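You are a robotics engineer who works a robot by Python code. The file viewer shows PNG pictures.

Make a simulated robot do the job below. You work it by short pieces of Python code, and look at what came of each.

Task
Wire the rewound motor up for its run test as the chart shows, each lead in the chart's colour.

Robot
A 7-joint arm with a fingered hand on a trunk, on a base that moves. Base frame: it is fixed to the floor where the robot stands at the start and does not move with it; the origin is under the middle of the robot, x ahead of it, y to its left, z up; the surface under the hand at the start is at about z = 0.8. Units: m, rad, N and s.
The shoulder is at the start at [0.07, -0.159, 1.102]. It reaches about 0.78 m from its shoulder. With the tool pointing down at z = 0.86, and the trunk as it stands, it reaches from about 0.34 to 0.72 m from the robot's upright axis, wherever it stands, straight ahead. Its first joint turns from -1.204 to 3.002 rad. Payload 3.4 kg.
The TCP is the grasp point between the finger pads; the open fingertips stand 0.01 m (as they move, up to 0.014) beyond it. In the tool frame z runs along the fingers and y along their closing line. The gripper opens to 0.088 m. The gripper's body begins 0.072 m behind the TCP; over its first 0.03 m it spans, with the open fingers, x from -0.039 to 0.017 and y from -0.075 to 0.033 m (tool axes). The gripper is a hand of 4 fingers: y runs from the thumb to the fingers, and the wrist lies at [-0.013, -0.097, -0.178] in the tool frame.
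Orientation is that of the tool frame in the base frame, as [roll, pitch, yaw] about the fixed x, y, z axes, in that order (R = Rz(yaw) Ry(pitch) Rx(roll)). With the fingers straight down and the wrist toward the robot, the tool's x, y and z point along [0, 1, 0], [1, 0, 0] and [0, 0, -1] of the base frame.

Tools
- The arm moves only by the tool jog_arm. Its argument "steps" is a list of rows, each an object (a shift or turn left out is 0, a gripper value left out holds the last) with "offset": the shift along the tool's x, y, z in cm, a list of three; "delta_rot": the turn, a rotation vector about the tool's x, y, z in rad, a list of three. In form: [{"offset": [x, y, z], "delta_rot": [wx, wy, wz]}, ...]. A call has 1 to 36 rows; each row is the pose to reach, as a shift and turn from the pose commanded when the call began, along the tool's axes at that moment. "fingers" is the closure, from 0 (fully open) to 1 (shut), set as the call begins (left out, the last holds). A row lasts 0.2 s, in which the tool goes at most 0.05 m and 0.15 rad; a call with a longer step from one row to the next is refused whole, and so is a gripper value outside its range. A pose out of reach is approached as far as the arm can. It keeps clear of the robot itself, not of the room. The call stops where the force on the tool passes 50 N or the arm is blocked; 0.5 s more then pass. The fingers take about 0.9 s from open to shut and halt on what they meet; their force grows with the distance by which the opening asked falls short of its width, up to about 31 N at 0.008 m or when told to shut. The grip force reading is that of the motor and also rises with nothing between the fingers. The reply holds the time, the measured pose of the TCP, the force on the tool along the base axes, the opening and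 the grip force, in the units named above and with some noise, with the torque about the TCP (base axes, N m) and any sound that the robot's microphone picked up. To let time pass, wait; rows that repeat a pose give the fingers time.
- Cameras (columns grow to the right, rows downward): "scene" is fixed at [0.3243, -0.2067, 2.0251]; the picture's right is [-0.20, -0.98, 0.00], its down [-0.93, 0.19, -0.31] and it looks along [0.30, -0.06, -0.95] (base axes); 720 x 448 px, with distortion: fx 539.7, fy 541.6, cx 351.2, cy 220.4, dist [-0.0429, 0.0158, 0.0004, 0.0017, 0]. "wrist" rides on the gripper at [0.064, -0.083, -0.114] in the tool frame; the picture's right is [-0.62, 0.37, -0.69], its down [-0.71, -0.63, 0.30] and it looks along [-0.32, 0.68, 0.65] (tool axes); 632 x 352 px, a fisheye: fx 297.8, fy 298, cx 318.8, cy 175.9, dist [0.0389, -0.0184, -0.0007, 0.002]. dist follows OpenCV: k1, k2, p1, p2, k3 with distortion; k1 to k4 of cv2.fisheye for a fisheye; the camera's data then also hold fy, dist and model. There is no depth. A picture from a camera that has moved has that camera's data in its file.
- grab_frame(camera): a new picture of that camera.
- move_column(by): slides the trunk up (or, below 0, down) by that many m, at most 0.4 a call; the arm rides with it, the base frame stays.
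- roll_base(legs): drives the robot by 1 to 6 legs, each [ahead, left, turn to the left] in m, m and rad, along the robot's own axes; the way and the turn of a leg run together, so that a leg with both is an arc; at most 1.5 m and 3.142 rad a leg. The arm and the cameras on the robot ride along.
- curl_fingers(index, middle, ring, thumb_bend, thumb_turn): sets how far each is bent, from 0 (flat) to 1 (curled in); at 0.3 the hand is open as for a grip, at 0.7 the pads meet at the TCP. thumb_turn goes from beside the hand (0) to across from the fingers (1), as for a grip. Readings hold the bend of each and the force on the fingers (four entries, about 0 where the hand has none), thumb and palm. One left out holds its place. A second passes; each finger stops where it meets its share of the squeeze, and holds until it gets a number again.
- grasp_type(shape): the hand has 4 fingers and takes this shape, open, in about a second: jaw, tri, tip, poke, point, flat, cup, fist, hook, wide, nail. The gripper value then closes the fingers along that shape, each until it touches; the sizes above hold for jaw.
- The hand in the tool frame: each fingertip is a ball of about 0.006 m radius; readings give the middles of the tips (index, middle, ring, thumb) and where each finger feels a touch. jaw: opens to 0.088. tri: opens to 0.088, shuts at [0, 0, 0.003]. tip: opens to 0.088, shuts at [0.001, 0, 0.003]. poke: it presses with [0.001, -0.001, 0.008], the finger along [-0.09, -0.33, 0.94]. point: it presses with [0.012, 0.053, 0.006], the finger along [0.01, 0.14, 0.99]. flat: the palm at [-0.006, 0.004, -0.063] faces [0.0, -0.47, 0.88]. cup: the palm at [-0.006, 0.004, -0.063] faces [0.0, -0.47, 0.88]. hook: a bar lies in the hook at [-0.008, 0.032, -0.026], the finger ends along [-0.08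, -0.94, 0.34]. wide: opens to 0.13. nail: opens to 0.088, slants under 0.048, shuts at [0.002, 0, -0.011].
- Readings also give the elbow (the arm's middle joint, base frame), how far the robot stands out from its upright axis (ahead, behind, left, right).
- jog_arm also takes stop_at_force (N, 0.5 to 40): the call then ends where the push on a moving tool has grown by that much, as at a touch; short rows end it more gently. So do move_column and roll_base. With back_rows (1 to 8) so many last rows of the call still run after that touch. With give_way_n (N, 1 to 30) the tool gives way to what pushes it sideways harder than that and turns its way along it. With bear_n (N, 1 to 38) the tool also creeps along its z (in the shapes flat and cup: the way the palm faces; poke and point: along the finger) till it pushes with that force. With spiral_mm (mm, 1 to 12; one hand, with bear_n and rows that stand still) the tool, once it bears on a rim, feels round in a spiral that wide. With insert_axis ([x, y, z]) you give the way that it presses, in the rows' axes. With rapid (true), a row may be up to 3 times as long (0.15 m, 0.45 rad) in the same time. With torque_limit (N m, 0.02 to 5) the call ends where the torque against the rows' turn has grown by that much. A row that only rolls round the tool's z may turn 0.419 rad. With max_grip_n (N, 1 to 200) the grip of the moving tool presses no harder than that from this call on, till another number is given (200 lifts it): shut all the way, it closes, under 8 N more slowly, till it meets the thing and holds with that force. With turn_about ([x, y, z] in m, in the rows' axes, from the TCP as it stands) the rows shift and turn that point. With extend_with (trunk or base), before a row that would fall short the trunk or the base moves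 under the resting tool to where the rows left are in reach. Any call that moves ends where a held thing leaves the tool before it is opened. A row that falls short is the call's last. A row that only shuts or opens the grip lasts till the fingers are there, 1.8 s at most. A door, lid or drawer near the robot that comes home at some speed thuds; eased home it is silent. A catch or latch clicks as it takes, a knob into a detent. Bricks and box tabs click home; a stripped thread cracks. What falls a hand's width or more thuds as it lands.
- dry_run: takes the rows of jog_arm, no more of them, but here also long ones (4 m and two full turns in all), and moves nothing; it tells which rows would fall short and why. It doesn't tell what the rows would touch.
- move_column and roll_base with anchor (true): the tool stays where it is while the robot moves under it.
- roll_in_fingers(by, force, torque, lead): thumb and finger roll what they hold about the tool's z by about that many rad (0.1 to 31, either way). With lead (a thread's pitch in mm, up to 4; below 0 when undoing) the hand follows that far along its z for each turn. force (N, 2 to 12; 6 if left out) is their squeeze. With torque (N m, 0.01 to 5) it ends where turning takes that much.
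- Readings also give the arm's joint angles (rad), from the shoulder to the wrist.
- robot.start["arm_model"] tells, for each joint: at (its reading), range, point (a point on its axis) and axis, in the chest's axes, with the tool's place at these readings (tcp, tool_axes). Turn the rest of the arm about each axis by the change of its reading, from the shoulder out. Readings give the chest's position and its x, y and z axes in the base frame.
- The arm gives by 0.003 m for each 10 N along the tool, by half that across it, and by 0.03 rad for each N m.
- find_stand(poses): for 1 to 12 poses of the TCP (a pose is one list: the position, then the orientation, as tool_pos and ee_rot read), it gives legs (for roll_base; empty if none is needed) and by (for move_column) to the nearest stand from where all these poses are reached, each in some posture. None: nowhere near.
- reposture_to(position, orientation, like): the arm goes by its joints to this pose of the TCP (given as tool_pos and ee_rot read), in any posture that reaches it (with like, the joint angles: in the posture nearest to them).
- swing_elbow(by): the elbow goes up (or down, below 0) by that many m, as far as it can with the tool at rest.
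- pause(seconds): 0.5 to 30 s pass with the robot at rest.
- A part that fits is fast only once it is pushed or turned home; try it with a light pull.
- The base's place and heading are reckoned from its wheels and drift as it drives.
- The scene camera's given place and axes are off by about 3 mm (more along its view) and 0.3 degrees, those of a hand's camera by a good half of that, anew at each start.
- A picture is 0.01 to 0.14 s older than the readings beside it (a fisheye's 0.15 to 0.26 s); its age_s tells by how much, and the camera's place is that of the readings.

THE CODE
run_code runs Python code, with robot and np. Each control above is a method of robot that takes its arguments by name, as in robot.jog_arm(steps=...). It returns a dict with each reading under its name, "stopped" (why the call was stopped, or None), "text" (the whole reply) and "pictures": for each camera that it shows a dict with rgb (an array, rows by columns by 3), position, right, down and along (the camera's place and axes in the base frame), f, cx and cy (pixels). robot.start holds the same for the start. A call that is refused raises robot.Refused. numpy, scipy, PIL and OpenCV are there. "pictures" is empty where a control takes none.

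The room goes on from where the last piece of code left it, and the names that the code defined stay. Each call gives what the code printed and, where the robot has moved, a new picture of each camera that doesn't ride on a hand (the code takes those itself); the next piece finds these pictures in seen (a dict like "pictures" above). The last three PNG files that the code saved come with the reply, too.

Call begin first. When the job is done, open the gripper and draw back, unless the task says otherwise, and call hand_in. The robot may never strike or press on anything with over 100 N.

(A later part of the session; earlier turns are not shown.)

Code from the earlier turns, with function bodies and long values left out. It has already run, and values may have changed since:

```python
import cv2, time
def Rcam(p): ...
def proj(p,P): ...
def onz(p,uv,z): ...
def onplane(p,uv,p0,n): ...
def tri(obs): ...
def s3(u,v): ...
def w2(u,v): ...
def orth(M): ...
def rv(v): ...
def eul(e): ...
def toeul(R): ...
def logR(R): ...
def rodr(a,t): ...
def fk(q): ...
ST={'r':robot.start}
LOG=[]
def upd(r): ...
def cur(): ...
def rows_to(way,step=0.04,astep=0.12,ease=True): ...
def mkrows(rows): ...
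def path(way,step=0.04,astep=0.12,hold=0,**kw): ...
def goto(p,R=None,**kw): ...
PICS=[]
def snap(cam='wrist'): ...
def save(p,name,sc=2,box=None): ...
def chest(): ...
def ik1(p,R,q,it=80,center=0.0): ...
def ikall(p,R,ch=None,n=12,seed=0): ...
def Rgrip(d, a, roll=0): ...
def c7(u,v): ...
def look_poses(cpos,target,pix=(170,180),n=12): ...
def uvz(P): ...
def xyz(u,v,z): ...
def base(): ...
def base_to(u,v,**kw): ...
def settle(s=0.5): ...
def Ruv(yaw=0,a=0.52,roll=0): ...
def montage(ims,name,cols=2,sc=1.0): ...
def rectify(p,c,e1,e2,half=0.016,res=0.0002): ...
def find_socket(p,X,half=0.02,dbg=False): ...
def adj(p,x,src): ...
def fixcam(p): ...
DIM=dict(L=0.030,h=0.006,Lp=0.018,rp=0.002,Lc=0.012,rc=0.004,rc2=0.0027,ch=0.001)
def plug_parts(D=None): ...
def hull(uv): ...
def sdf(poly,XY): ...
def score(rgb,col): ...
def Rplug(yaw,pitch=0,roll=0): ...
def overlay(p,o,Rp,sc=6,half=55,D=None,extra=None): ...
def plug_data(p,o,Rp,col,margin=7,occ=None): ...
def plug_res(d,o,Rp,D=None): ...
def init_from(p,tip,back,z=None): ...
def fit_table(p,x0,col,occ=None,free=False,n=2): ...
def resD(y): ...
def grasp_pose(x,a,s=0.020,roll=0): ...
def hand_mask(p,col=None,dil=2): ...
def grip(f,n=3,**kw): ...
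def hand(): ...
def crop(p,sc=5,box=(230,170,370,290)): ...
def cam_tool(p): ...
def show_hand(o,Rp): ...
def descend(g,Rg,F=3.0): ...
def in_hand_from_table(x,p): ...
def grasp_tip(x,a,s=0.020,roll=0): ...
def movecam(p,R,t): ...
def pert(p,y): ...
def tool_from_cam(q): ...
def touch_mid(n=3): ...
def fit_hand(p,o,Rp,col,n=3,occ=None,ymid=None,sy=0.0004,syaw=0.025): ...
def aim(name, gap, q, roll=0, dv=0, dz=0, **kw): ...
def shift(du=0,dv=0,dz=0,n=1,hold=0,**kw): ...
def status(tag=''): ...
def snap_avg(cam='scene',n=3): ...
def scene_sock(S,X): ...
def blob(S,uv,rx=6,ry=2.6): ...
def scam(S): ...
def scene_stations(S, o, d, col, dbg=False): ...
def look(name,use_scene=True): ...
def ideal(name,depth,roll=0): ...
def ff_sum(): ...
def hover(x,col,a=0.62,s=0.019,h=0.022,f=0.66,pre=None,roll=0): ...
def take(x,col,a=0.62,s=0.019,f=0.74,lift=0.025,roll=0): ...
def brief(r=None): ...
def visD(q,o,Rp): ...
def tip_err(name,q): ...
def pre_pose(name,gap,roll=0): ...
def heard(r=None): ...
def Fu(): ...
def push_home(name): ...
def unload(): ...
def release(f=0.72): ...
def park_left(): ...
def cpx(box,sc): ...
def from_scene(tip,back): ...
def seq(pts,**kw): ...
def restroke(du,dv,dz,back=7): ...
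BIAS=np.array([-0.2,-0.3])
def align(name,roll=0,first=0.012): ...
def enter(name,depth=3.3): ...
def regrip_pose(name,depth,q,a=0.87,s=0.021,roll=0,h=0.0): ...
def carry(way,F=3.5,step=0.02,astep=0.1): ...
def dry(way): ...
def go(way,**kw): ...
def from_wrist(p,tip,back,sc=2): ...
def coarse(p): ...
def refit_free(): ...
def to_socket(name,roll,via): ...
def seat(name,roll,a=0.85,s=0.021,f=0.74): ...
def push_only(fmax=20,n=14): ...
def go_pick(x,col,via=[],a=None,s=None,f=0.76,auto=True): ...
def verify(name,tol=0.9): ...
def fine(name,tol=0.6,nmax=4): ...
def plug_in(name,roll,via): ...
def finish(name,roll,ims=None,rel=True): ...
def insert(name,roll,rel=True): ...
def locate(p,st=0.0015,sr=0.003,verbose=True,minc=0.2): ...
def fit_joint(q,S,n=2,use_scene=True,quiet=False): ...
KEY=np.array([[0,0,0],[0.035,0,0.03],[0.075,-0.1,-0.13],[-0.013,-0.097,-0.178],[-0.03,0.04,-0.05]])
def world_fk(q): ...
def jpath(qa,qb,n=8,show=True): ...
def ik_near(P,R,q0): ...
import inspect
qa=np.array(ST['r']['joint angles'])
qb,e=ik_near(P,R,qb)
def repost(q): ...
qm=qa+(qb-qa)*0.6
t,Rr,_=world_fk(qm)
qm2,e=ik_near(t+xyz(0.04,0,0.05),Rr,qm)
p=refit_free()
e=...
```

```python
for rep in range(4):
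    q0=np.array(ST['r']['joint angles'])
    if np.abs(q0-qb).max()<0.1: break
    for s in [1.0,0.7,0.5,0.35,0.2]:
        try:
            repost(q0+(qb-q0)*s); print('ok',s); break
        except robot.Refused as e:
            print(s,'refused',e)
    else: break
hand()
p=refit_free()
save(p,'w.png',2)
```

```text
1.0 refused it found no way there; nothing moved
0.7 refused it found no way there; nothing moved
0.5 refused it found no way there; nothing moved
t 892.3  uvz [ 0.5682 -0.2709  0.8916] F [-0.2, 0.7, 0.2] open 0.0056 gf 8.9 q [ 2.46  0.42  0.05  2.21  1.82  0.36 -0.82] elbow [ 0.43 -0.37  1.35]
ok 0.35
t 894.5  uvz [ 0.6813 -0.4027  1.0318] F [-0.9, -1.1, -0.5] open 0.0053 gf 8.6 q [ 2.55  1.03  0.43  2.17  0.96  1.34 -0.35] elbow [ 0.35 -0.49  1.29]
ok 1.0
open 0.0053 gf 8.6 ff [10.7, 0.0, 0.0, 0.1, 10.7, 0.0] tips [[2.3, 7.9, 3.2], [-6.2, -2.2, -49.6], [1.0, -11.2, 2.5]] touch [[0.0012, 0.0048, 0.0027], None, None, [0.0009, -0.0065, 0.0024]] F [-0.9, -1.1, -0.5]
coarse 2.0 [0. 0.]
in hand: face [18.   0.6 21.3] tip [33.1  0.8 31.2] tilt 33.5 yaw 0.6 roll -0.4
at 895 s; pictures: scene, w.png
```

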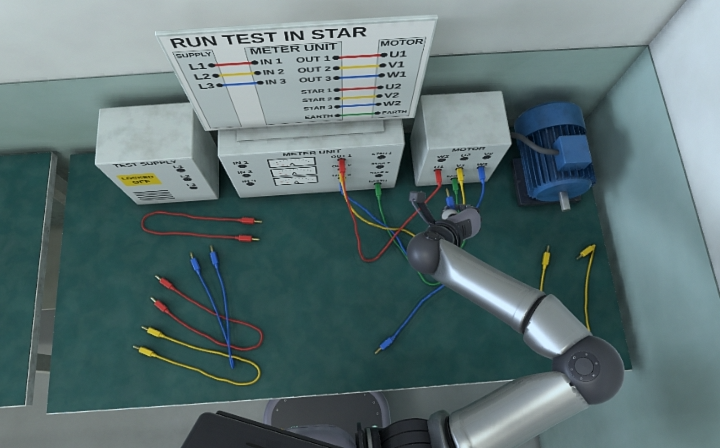

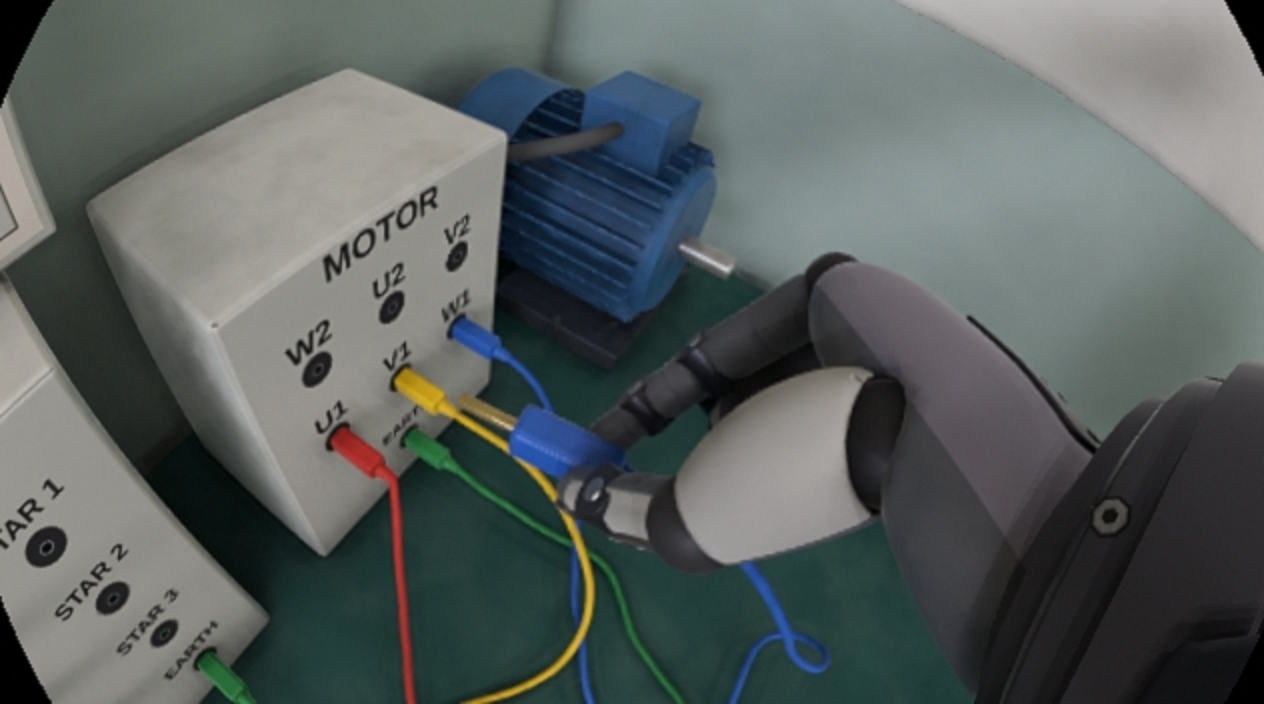

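```python
plug_in('W2',-0.1,[]);brief()
```

```text
TCP [ 727.3 -408.4  968.3] F [-0.2 -0.1 -0.4] ff 8.6 8.6 tips [[0.8, 7.9, 3.5], [1.5, -11.7, 3.6]]  
coarse 2.0 [0. 0.]
in hand: face [20.  -0.3 18.5] tip [37.  -0.6 24.4] tilt 19.2 yaw -1.1 roll 0.1
t 898.9  uvz [ 0.7483 -0.4105  0.9598] F [0.4, 0.0, 0.1] open 0.0059 gf 8.6 q [ 2.1   0.64  0.57  1.61  1.24  1.32 -0.48] elbow [ 0.46 -0.41  1.27]
locate ['W2', 'U2'] dt [0.6 0.4 0. ] dr [ 0.  -0.3  0.4] rms px 0.0
  scene [(66, -5.74), (10, -0.28)] used 0 in hand: face [20.8 -0.6 13.3] tip [38.8 -0.5 14.1] tilt 2.6 yaw 0.3 roll 0.1
  tip rel W2 (u,v,z) mm [-31.4   0.8   8.8] yaw,pitch deg [ 0.5 16.8]
no sockets
  scene [(2, 1.72), (2, 0.52)] used 0 in hand: face [20.7 -0.9 10.2] tip [38.5 -0.6  7.2] tilt -9.4 yaw 0.8 roll 0.2
  tip rel W2 (u,v,z) mm [-13.1   1.4   7.2] yaw,pitch deg [ 0.7 11.8]
no sockets
  scene [(2, 4.55), (21, -0.8)] used 1 in hand: face [19.1 -1.1 18.1] tip [34.3 -0.9 27.8] tilt 32.5 yaw 0.6 roll 0.5
  tip rel W2 (u,v,z) mm [-16.6  -3.3 -19.3] yaw,pitch deg [ -4.2 -41.6]
no sockets
  scene [(5, 3.35), (5, -0.3)] used 0 in hand: face [17.3 -0.3 20.6] tip [31.5  0.  31.7] tilt 37.9 yaw 1.1 roll 0.5
  tip rel W2 (u,v,z) mm [-17.  -1.  -6.] yaw,pitch deg [ -5.1 -46.8]
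no sockets
  scene [(1, -0.03), (3, -7.4)] used 0 in hand: face [ 39.2  -1.6 -18.5] tip [ 53.3  -1.8 -29.6] tilt -38.2 yaw -0.8 roll 0.6
  tip rel W2 (u,v,z) mm [31.4  1.1 37.6] yaw,pitch deg [ 9.7 33.4]
no sockets
  scene [(4, -7.77), (4, -6.02)] used 0 in hand: face [ 49.6  -2.  -13.9] tip [ 67.5  -2.1 -12. ] tilt 6.1 yaw -0.4 roll 0.4
  tip rel W2 (u,v,z) mm [10.   0.9 17.1] yaw,pitch deg [  2.2 -11.5]
no sockets
  scene [(5, -7.36), (5, 6.51)] used 0 in hand: face [ 50.1  -2.4 -10.6] tip [66.  -2.8 -2.1] tilt 28.2 yaw -1.1 roll -2.0
  tip rel W2 (u,v,z) mm [-5.6  0.6 -3.7] yaw,pitch deg [ -0.2 -33.5]
NOT ALIGNED
t 913.9  uvz [ 0.7509 -0.4169  0.9517] F [0.1, 0.6, -0.2] open 0.0061 gf 8.4 q [ 1.95  0.48  0.63  1.21  1.53  1.47 -1.05] elbow [ 0.49 -0.37  1.24]
at 914 s; hardest force stop 88 N; pictures: scene, a.png
```

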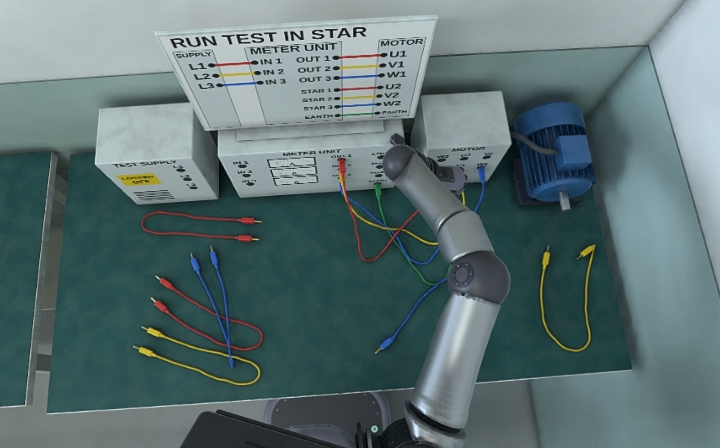

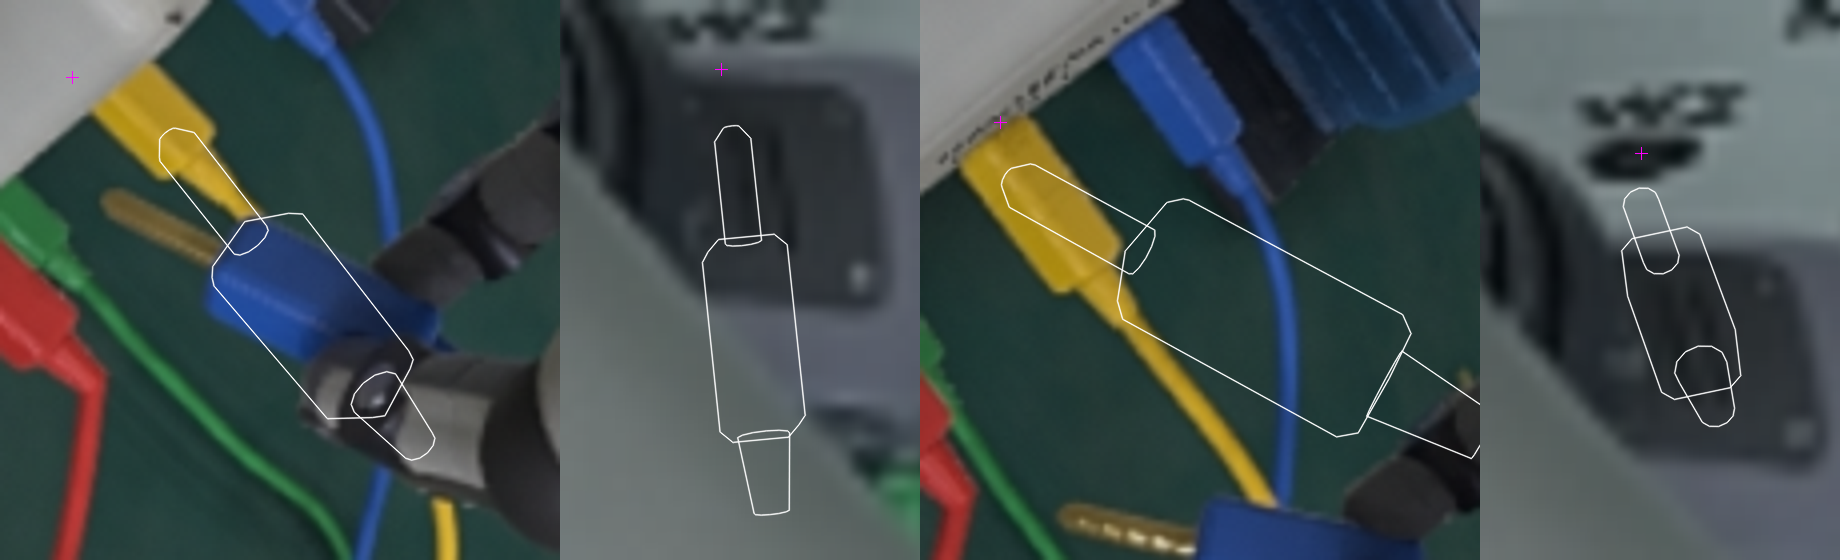

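```python
for L in LOG[-45:]:
    if L['t']>896:
        Rr=eul(L['ee_rot']); t=np.array(L['tool_pos'])
        cam=uvz(t+Rr@np.array([0.064,-0.083,-0.114]))
        print(L['t'],L['stopped'],'TCP',np.round(uvz(t),3),'F',np.round(uvz(L['contact_force']),1),'M',L.get('moment'),'cam',np.round(cam,3),'z axis',np.round(uvz(Rr[:,2]),2))
print(ST['r']['text'])
S=snap('scene');save(S,'s.png',5,(330,80,620,300))
save(snap(),'w.png',2)
```

```text
897.0 None TCP [ 0.727 -0.408  0.968] F [-0.2 -0.1 -0.4] M [-0.01, -0.02, -0.01] cam [ 0.717 -0.313  1.09 ] z axis [ 0.55 -0.08 -0.83]
897.5 None TCP [ 0.727 -0.408  0.968] F [ 1.1  0.1 -0.8] M [0.02, 0.02, 0.01] cam [ 0.717 -0.313  1.09 ] z axis [ 0.55 -0.08 -0.83]
898.9 None TCP [ 0.748 -0.41   0.96 ] F [0.4 0.1 0.1] M [0.01, -0.01, -0.01] cam [ 0.772 -0.315  1.079] z axis [ 0.33 -0.11 -0.94]
899.4 None TCP [ 0.748 -0.41   0.959] F [-0.7  0.4 -0.1] M [-0.02, -0.01, -0.02] cam [ 0.772 -0.314  1.079] z axis [ 0.33 -0.11 -0.94]
900.5 None TCP [ 0.769 -0.41   0.963] F [ 0.6 -0.   0.9] M [-0.01, 0.01, 0.0] cam [ 0.828 -0.316  1.071] z axis [ 0.04 -0.09 -0.99]
901.0 None TCP [ 0.769 -0.41   0.963] F [-1.3  0.4  0.2] M [0.01, -0.01, -0.04] cam [ 0.828 -0.316  1.072] z axis [ 0.04 -0.09 -0.99]
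902.0 None TCP [ 0.775 -0.411  0.964] F [ 0.7  0.3 -0.3] M [0.08, -0.02, -0.02] cam [ 0.856 -0.318  1.057] z axis [-0.16 -0.1  -0.98]
902.6 None TCP [ 0.775 -0.412  0.964] F [ 0.8  0.1 -1.1] M [-0.01, 0.03, -0.02] cam [ 0.856 -0.318  1.057] z axis [-0.16 -0.1  -0.98]
904.3 stopped in row 7: the force on the tool passed its limit at 88 N (the readings are from after the stop); the commanded pose is now the measured one TCP [ 0.779 -0.409  0.98 ] F [-0.3 -0.6 -0.6] M [-0.01, 0.0, -0.02] cam [ 0.859 -0.315  1.073] z axis [-0.16 -0.1  -0.98]
904.8 None TCP [ 0.779 -0.409  0.98 ] F [-0.4  0.   0.1] M [0.02, -0.01, 0.01] cam [ 0.859 -0.315  1.073] z axis [-0.16 -0.1  -0.98]
907.2 stopped in row 7: the force on the tool passed its limit at 62 N (the readings are from after the stop); the commanded pose is now the measured one TCP [ 0.799 -0.413  0.982] F [-5.5  0.7 -2.2] M [-0.42, -0.39, 0.78] cam [ 0.861 -0.309  1.078] z axis [-0.06 -0.14 -0.99]
907.8 None TCP [ 0.798 -0.415  0.98 ] F [-7.4  3.5  0.2] M [-0.43, -0.75, 1.1] cam [ 0.86  -0.311  1.076] z axis [-0.06 -0.15 -0.99]
911.3 None TCP [ 0.763 -0.417  0.96 ] F [-0.   0.1 -0.7] M [0.01, -0.04, -0.04] cam [ 0.832 -0.316  1.056] z axis [-0.09 -0.14 -0.99]
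911.9 None TCP [ 0.763 -0.417  0.96 ] F [ 0.1  0.  -0.7] M [0.0, -0.01, 0.01] cam [ 0.832 -0.317  1.056] z axis [-0.08 -0.13 -0.99]
913.4 None TCP [ 0.751 -0.417  0.952] F [0.6 0.3 0.5] M [0.01, 0.03, 0.01] cam [ 0.82  -0.317  1.048] z axis [-0.09 -0.13 -0.99]
913.9 None TCP [ 0.751 -0.417  0.952] F [ 0.   0.6 -0.2] M [0.0, 0.0, 0.02] cam [ 0.819 -0.317  1.048] z axis [-0.09 -0.13 -0.99]
t: 913.9
tool_pos: [0.6924, -0.5082, 0.9517]
ee_rot: [3.014, 0.094, -0.078]
contact_force: [0.1, 0.6, -0.2]
mean force: [-0.37, -0.22, -0.54]
moment: [0.0, 0.0, 0.02]
opening: 0.0061
gripper_force: 8.4
shape: tip
bend: [0.69, 1.0, 1.0, 0.66, 1.0]
finger forces: [8.9, 0.0, 0.1, 0.1, 9.0, 0.0]
fingertips: [[0.0012, 0.0063, 0.0039], [-0.0062, -0.0022, -0.0496], [-0.0217, -0.004, -0.0555], [-0.005, -0.0105, 0.0029]]
touch: [[0.0004, 0.0036, 0.0026], -, -, [-0.0044, -0.0065, 0.0021]]
joint angles: [1.948, 0.482, 0.63, 1.208, 1.534, 1.473, -1.054]
elbow: [0.4429, -0.4308, 1.2447]
trunk travel left (down, up): [-0.794, 0.046]
robot x, y, heading: [0.1674, -0.1219, -0.13]
stands out: [0.663, 0.25, 0.242, 0.349]
chest position: [0.1648, -0.1216, 1.1725]
chest axes: [[0.9918, -0.1278, -0.001], [0.1278, 0.9918, 0.0012], [0.0008, -0.0014, 1.0]]
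stops so far: 2, the hardest at 88 N
at 914 s; pictures: s.png, w.png
```

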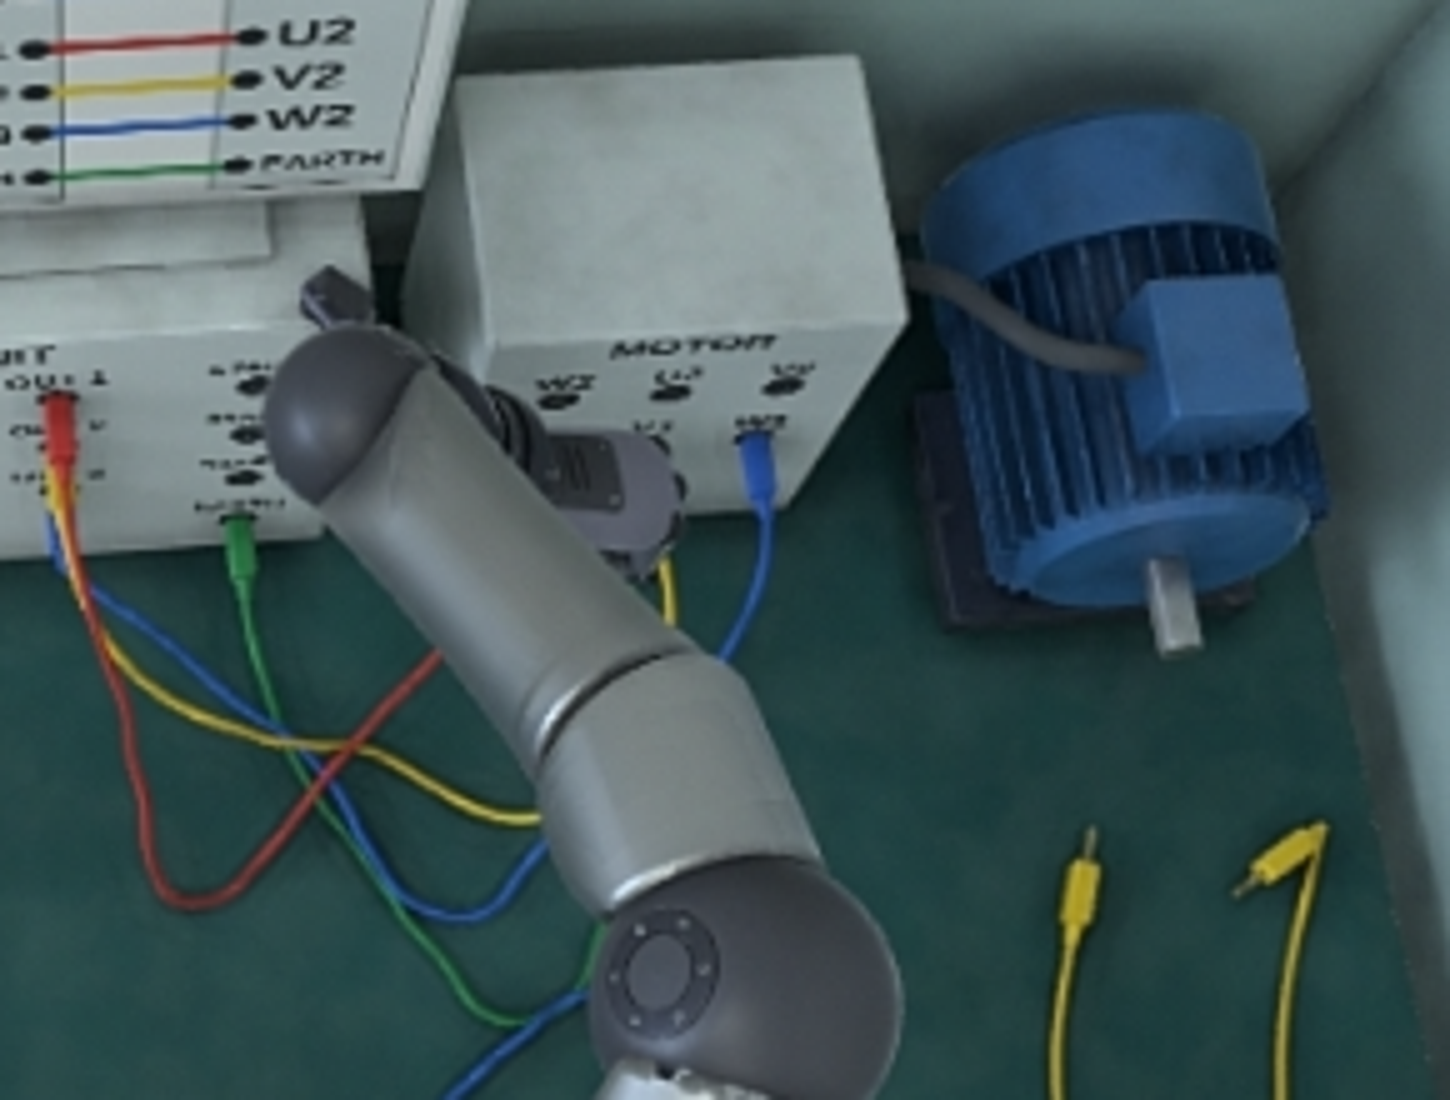

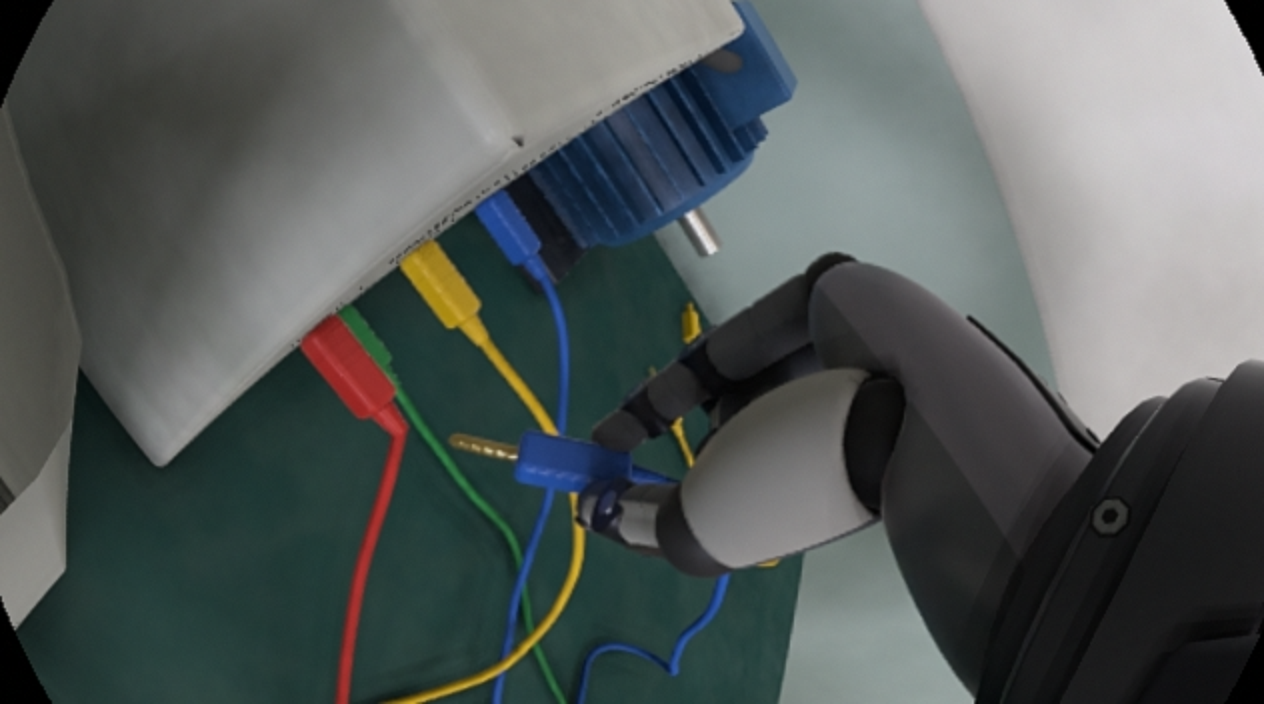

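```python
t,Rr=cur()
r=carry([(t+xyz(-0.06,0,0.015),Rr),(t+xyz(-0.10,0,0.04),Rr)],F=6,step=0.02);brief();hand()
S=snap_avg('scene',3);save(S,'s.png',2.5)
save(snap(),'w.png',2)
old=[p for p in PICS if p['model']!='fisheye']
print(len(old),[p['id'] for p in old][-30:])
```

```text
TCP [ 649.3 -416.4  989.3] F [0.5 0.3 0.1] ff 8.6 8.6 tips [[0.6, 6.1, 2.8], [-7.8, -10.0, 2.1]]  
t 918.9  uvz [ 0.6493 -0.4164  0.9893] F [0.5, 0.2, 0.1] open 0.0062 gf 9.1 q [ 2.29  0.72  0.53  1.8   1.48  1.58 -0.84] elbow [ 0.43 -0.43  1.3 ]
open 0.0062 gf 9.1 ff [8.6, 0.0, 0.0, 0.0, 8.6, 0.0] tips [[0.6, 6.1, 2.8], [-6.2, -2.2, -49.6], [-7.8, -10.0, 2.1]] touch [[0.0002, 0.004, 0.003], None, None, [-0.0062, -0.0071, 0.0021]] F [0.5, 0.2, 0.1]
283 [565, 566, 577, 578, 586, 596, 597, 598, 601, 602, 603, 606, 607, 608, 611, 612, 613, 616, 617, 618, 621, 622, 623, 626, 627, 628, 629, 631, 632, 633]
at 920 s; pictures: scene, s.png, w.png
```

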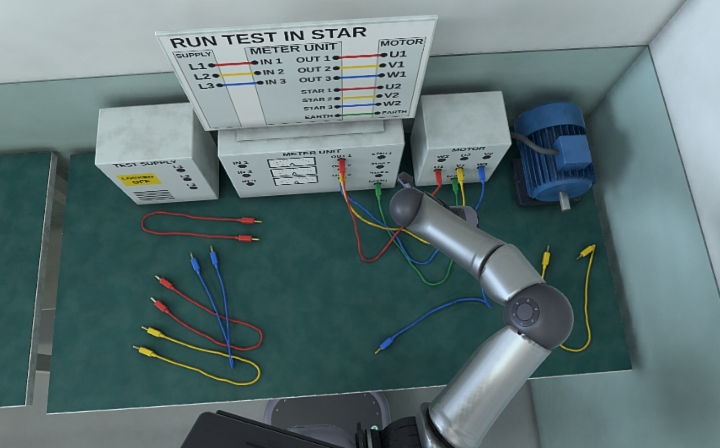

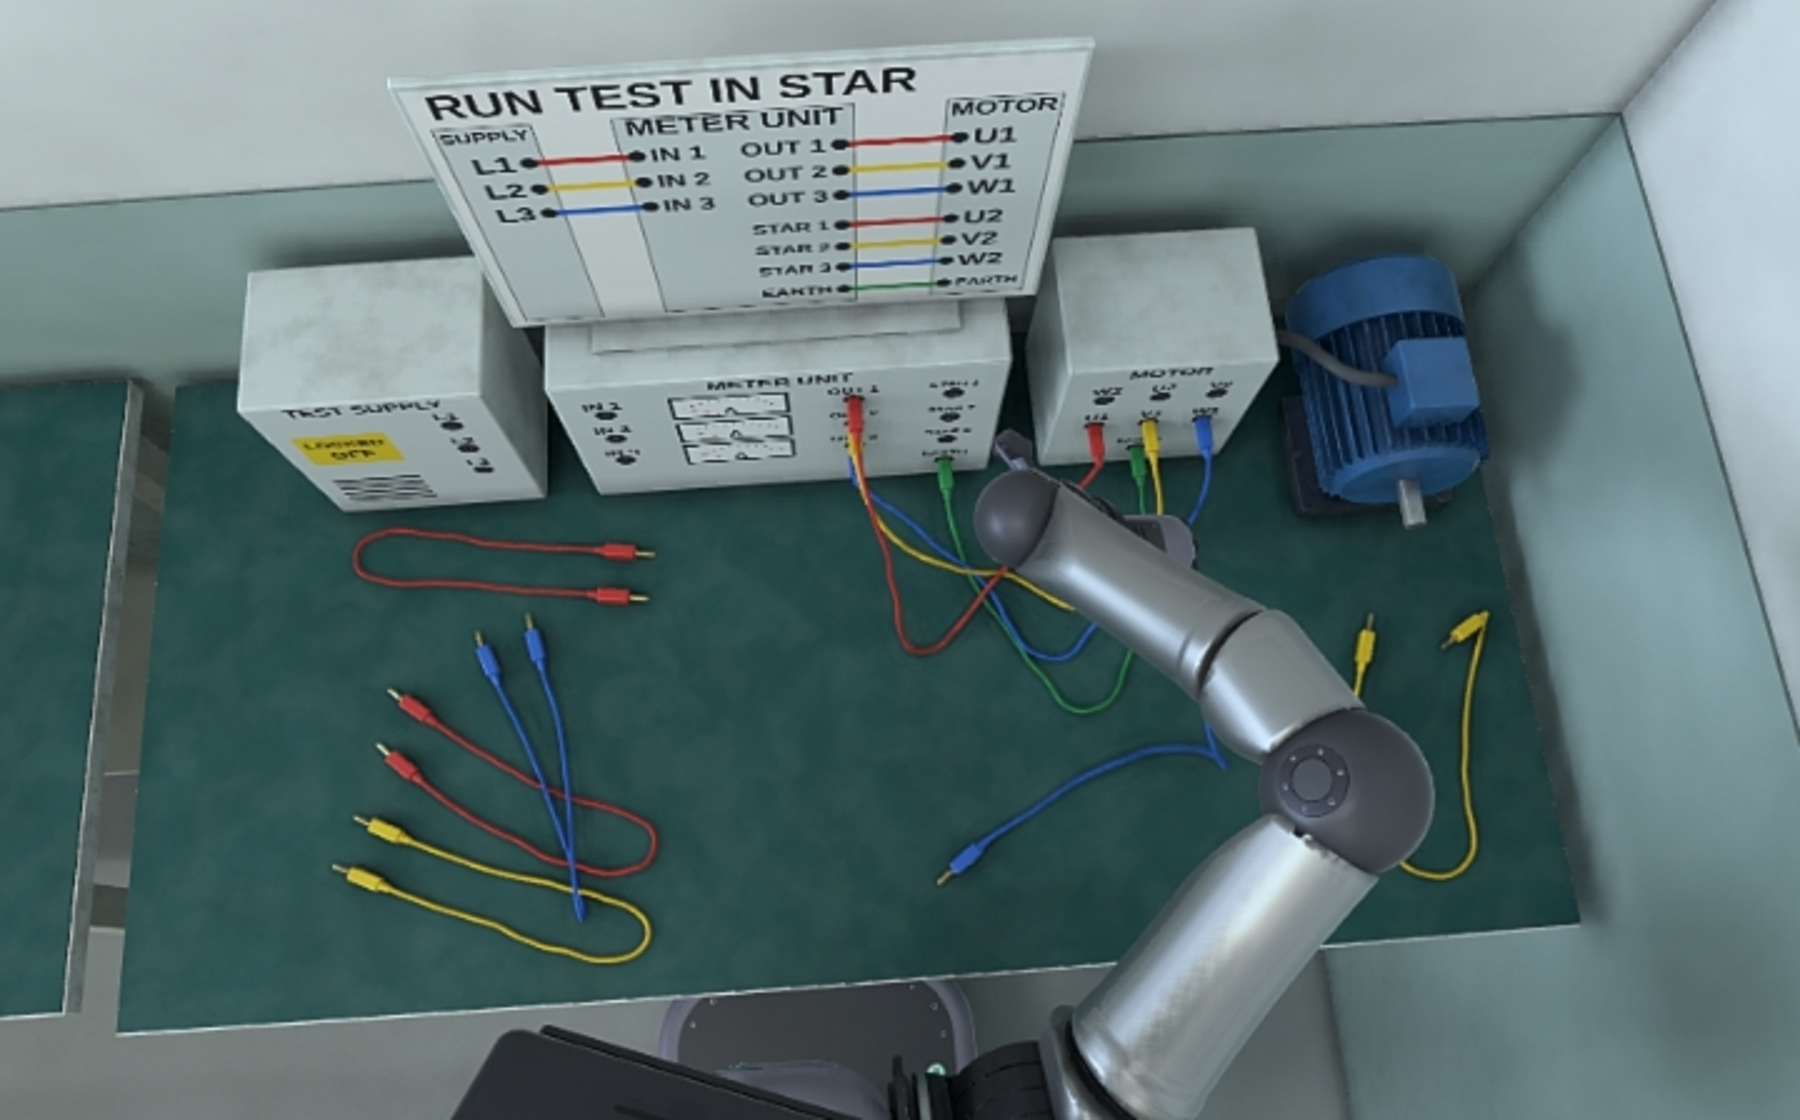

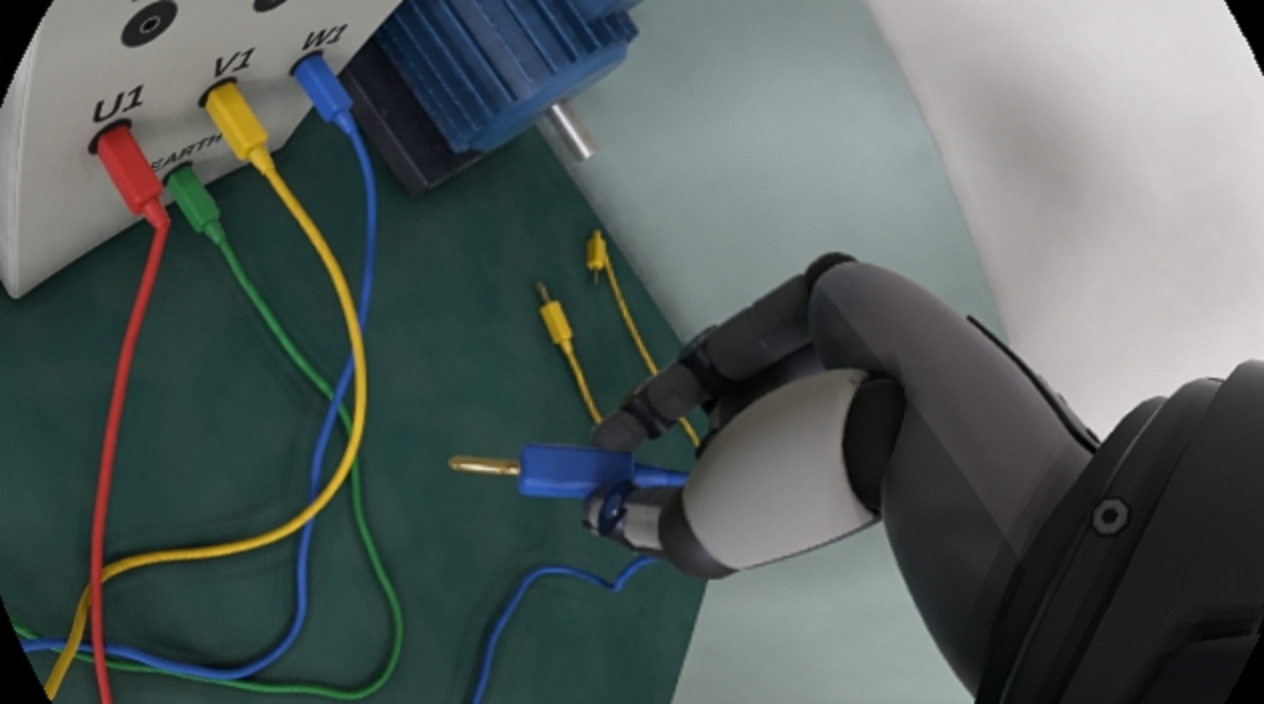

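```python
S0=robot.start['pictures']['scene']['rgb']
def g(a): return cv2.cvtColor(np.array(a,np.uint8),cv2.COLOR_RGB2GRAY).astype(np.float32)
for nm,b in dict(chart=(160,15,440,130),chartR=(340,60,430,125),meter=(220,135,330,195),motorbox=(420,92,510,165),motor=(515,100,600,210),supply=(95,105,215,200)).items():
    a=g(S0)[b[1]:b[3],b[0]:b[2]];c=g(S['rgb'])[b[1]:b[3],b[0]:b[2]]
    print(nm,np.round(cv2.phaseCorrelate(a,c,cv2.createHanningWindow(a.shape[::-1],cv2.CV_32F))[0],2))
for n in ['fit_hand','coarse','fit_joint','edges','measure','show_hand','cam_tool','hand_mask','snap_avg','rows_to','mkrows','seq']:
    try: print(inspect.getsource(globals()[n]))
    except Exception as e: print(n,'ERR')
ws=[p for p in PICS[594:612] if p['model']=='fisheye'];print([p['id'] for p in ws])
montage([crop(p,4,(200,150,360,290)) for p in ws[:6]],'m.png',cols=3)
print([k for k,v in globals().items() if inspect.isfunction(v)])
```

```text
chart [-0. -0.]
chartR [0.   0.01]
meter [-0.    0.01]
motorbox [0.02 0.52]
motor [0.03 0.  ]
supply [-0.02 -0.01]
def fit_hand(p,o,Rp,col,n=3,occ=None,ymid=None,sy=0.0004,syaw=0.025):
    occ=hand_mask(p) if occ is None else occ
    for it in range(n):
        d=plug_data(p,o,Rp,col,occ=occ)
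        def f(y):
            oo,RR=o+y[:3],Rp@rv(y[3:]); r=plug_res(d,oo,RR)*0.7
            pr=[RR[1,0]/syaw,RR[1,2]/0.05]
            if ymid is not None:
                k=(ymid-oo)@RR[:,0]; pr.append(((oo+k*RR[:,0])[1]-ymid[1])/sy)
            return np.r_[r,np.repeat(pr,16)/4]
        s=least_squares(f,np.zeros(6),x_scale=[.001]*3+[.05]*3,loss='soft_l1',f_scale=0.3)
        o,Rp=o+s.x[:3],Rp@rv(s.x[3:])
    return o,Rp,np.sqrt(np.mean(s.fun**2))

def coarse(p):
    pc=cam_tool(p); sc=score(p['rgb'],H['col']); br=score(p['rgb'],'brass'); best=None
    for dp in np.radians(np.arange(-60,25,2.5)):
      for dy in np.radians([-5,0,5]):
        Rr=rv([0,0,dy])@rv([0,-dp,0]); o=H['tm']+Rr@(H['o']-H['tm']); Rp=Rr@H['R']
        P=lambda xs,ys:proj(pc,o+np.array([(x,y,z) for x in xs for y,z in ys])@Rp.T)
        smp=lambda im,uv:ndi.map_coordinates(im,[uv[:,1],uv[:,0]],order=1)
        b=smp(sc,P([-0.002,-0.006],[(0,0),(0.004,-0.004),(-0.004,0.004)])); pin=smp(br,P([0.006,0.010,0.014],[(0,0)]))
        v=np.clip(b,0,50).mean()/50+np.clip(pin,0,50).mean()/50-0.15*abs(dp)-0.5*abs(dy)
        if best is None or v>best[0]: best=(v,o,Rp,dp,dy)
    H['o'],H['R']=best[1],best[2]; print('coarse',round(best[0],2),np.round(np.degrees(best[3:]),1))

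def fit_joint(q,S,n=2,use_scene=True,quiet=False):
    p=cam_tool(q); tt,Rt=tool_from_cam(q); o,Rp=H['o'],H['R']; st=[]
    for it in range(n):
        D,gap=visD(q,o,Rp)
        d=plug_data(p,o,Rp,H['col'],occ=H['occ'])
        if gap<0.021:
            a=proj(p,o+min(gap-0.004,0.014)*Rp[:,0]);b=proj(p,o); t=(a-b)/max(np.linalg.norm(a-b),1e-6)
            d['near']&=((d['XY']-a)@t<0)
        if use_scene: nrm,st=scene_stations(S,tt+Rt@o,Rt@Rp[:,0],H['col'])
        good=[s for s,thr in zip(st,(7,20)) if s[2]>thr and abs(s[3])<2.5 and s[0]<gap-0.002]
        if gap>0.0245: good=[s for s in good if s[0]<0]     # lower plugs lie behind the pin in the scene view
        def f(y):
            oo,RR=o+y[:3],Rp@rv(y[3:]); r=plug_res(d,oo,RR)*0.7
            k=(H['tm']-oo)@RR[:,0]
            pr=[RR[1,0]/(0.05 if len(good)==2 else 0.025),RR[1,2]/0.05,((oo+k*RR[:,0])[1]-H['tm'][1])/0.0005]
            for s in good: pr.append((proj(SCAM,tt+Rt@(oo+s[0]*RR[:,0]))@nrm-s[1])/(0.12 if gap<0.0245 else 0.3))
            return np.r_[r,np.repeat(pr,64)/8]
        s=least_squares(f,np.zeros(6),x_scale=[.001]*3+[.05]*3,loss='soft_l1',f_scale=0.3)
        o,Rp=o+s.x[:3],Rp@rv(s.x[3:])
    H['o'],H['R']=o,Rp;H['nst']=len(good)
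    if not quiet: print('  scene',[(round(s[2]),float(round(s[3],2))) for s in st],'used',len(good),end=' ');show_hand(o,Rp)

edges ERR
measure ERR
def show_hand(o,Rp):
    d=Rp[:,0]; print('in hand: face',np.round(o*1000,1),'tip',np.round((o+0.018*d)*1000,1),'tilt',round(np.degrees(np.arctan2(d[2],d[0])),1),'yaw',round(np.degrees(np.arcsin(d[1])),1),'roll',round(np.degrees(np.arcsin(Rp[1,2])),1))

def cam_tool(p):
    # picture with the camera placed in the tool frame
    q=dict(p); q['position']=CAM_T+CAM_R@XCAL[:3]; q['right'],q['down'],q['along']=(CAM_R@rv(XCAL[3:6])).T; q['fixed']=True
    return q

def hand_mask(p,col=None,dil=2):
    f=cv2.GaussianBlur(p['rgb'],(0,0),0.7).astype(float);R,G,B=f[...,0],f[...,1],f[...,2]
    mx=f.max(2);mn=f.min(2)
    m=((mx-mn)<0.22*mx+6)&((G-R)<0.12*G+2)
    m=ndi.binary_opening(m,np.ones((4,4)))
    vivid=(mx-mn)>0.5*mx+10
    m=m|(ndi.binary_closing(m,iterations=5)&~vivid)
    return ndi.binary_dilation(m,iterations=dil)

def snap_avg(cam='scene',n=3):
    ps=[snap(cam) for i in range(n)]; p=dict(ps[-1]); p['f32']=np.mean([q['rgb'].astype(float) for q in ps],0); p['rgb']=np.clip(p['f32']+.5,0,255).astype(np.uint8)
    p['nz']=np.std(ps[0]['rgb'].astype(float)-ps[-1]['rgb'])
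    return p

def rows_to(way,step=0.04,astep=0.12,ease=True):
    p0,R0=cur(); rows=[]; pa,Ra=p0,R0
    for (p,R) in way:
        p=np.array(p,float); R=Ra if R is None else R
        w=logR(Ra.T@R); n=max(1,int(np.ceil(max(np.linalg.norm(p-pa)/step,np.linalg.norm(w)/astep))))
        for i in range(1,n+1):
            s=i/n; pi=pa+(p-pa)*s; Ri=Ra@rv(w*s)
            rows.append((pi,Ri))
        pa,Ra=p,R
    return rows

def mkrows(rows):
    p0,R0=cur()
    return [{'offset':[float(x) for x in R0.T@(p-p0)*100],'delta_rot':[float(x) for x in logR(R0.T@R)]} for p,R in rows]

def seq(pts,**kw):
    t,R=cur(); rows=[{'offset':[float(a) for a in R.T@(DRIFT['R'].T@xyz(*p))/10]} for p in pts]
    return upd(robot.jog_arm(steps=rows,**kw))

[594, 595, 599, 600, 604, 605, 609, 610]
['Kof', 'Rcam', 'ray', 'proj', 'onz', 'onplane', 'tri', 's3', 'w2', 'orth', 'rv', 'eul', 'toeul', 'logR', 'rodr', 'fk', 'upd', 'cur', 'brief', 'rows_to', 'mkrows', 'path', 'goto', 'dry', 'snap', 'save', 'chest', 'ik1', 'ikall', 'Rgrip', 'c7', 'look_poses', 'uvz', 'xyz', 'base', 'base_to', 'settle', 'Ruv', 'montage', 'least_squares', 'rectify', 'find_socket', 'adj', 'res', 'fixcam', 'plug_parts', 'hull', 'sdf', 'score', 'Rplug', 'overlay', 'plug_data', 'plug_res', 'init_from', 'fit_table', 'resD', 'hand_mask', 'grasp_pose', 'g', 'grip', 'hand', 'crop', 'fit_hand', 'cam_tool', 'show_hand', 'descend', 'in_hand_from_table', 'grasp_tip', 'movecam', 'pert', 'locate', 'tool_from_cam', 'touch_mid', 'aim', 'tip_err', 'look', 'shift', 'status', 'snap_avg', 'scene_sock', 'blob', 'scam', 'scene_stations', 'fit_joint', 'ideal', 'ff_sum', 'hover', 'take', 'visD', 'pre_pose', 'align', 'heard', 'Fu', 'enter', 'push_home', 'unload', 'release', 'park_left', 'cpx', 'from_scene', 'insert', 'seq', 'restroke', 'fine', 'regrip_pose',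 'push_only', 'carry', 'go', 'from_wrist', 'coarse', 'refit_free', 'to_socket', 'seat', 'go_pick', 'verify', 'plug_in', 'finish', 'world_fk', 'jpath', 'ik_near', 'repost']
at 920 s; pictures: m.png
```

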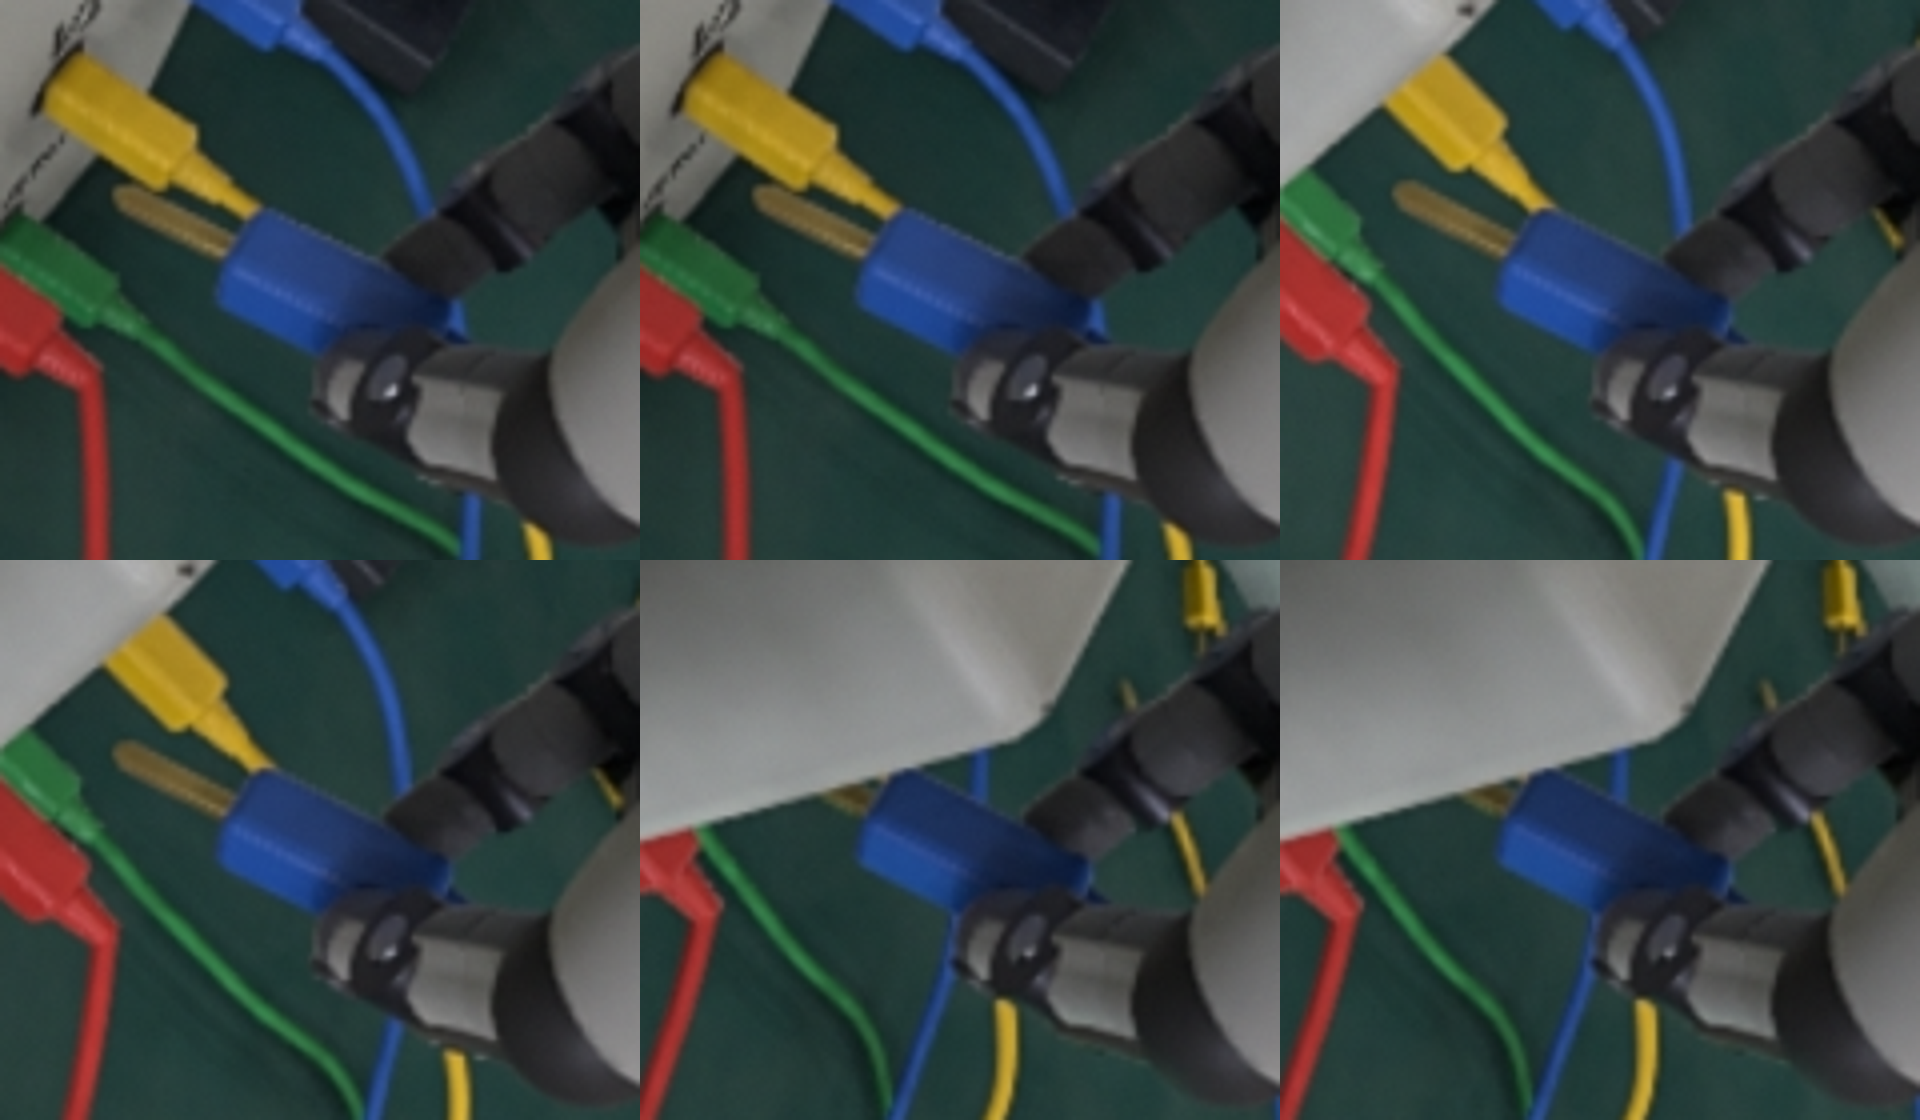

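```python
for b in [(420,92,510,156),(425,95,505,175)]:
    a=g(S0)[b[1]:b[3],b[0]:b[2]];c=g(S['rgb'])[b[1]:b[3],b[0]:b[2]]
    print(np.round(cv2.phaseCorrelate(a,c,cv2.createHanningWindow(a.shape[::-1],cv2.CV_32F))[0],2))
p=PICS[594];im=p['rgb']
for nm,(x,y) in dict(pin1=(235,201),pin2=(245,206),pin3=(254,212),yel1=(225,178),yel2=(235,188),yel3=(256,197),yel4=(218,176),tab=(230,215),panel=(210,190)).items(): print(nm,im[y,x])
print(KEY,BIAS,DIM)
```

```text
[0.02 0.04]
[ 0.03 -0.04]
pin1 [104  86  48]
pin2 [111  94  52]
pin3 [130 117  81]
yel1 [173 139  31]
yel2 [183 149  34]
yel3 [172 138  31]
yel4 [178 144  36]
tab [23 45 41]
panel [86 86 82]
[[ 0.     0.     0.   ]
 [ 0.035  0.     0.03 ]
 [ 0.075 -0.1   -0.13 ]
 [-0.013 -0.097 -0.178]
 [-0.03   0.04  -0.05 ]] [-0.2 -0.3] {'L': 0.0303, 'h': 0.0061, 'Lp': 0.0181, 'rp': 0.0028, 'Lc': 0.012, 'rc': 0.004, 'rc2': 0.0027, 'ch': 0.0018}
at 920 s; pictures: none, as the robot has not moved
```

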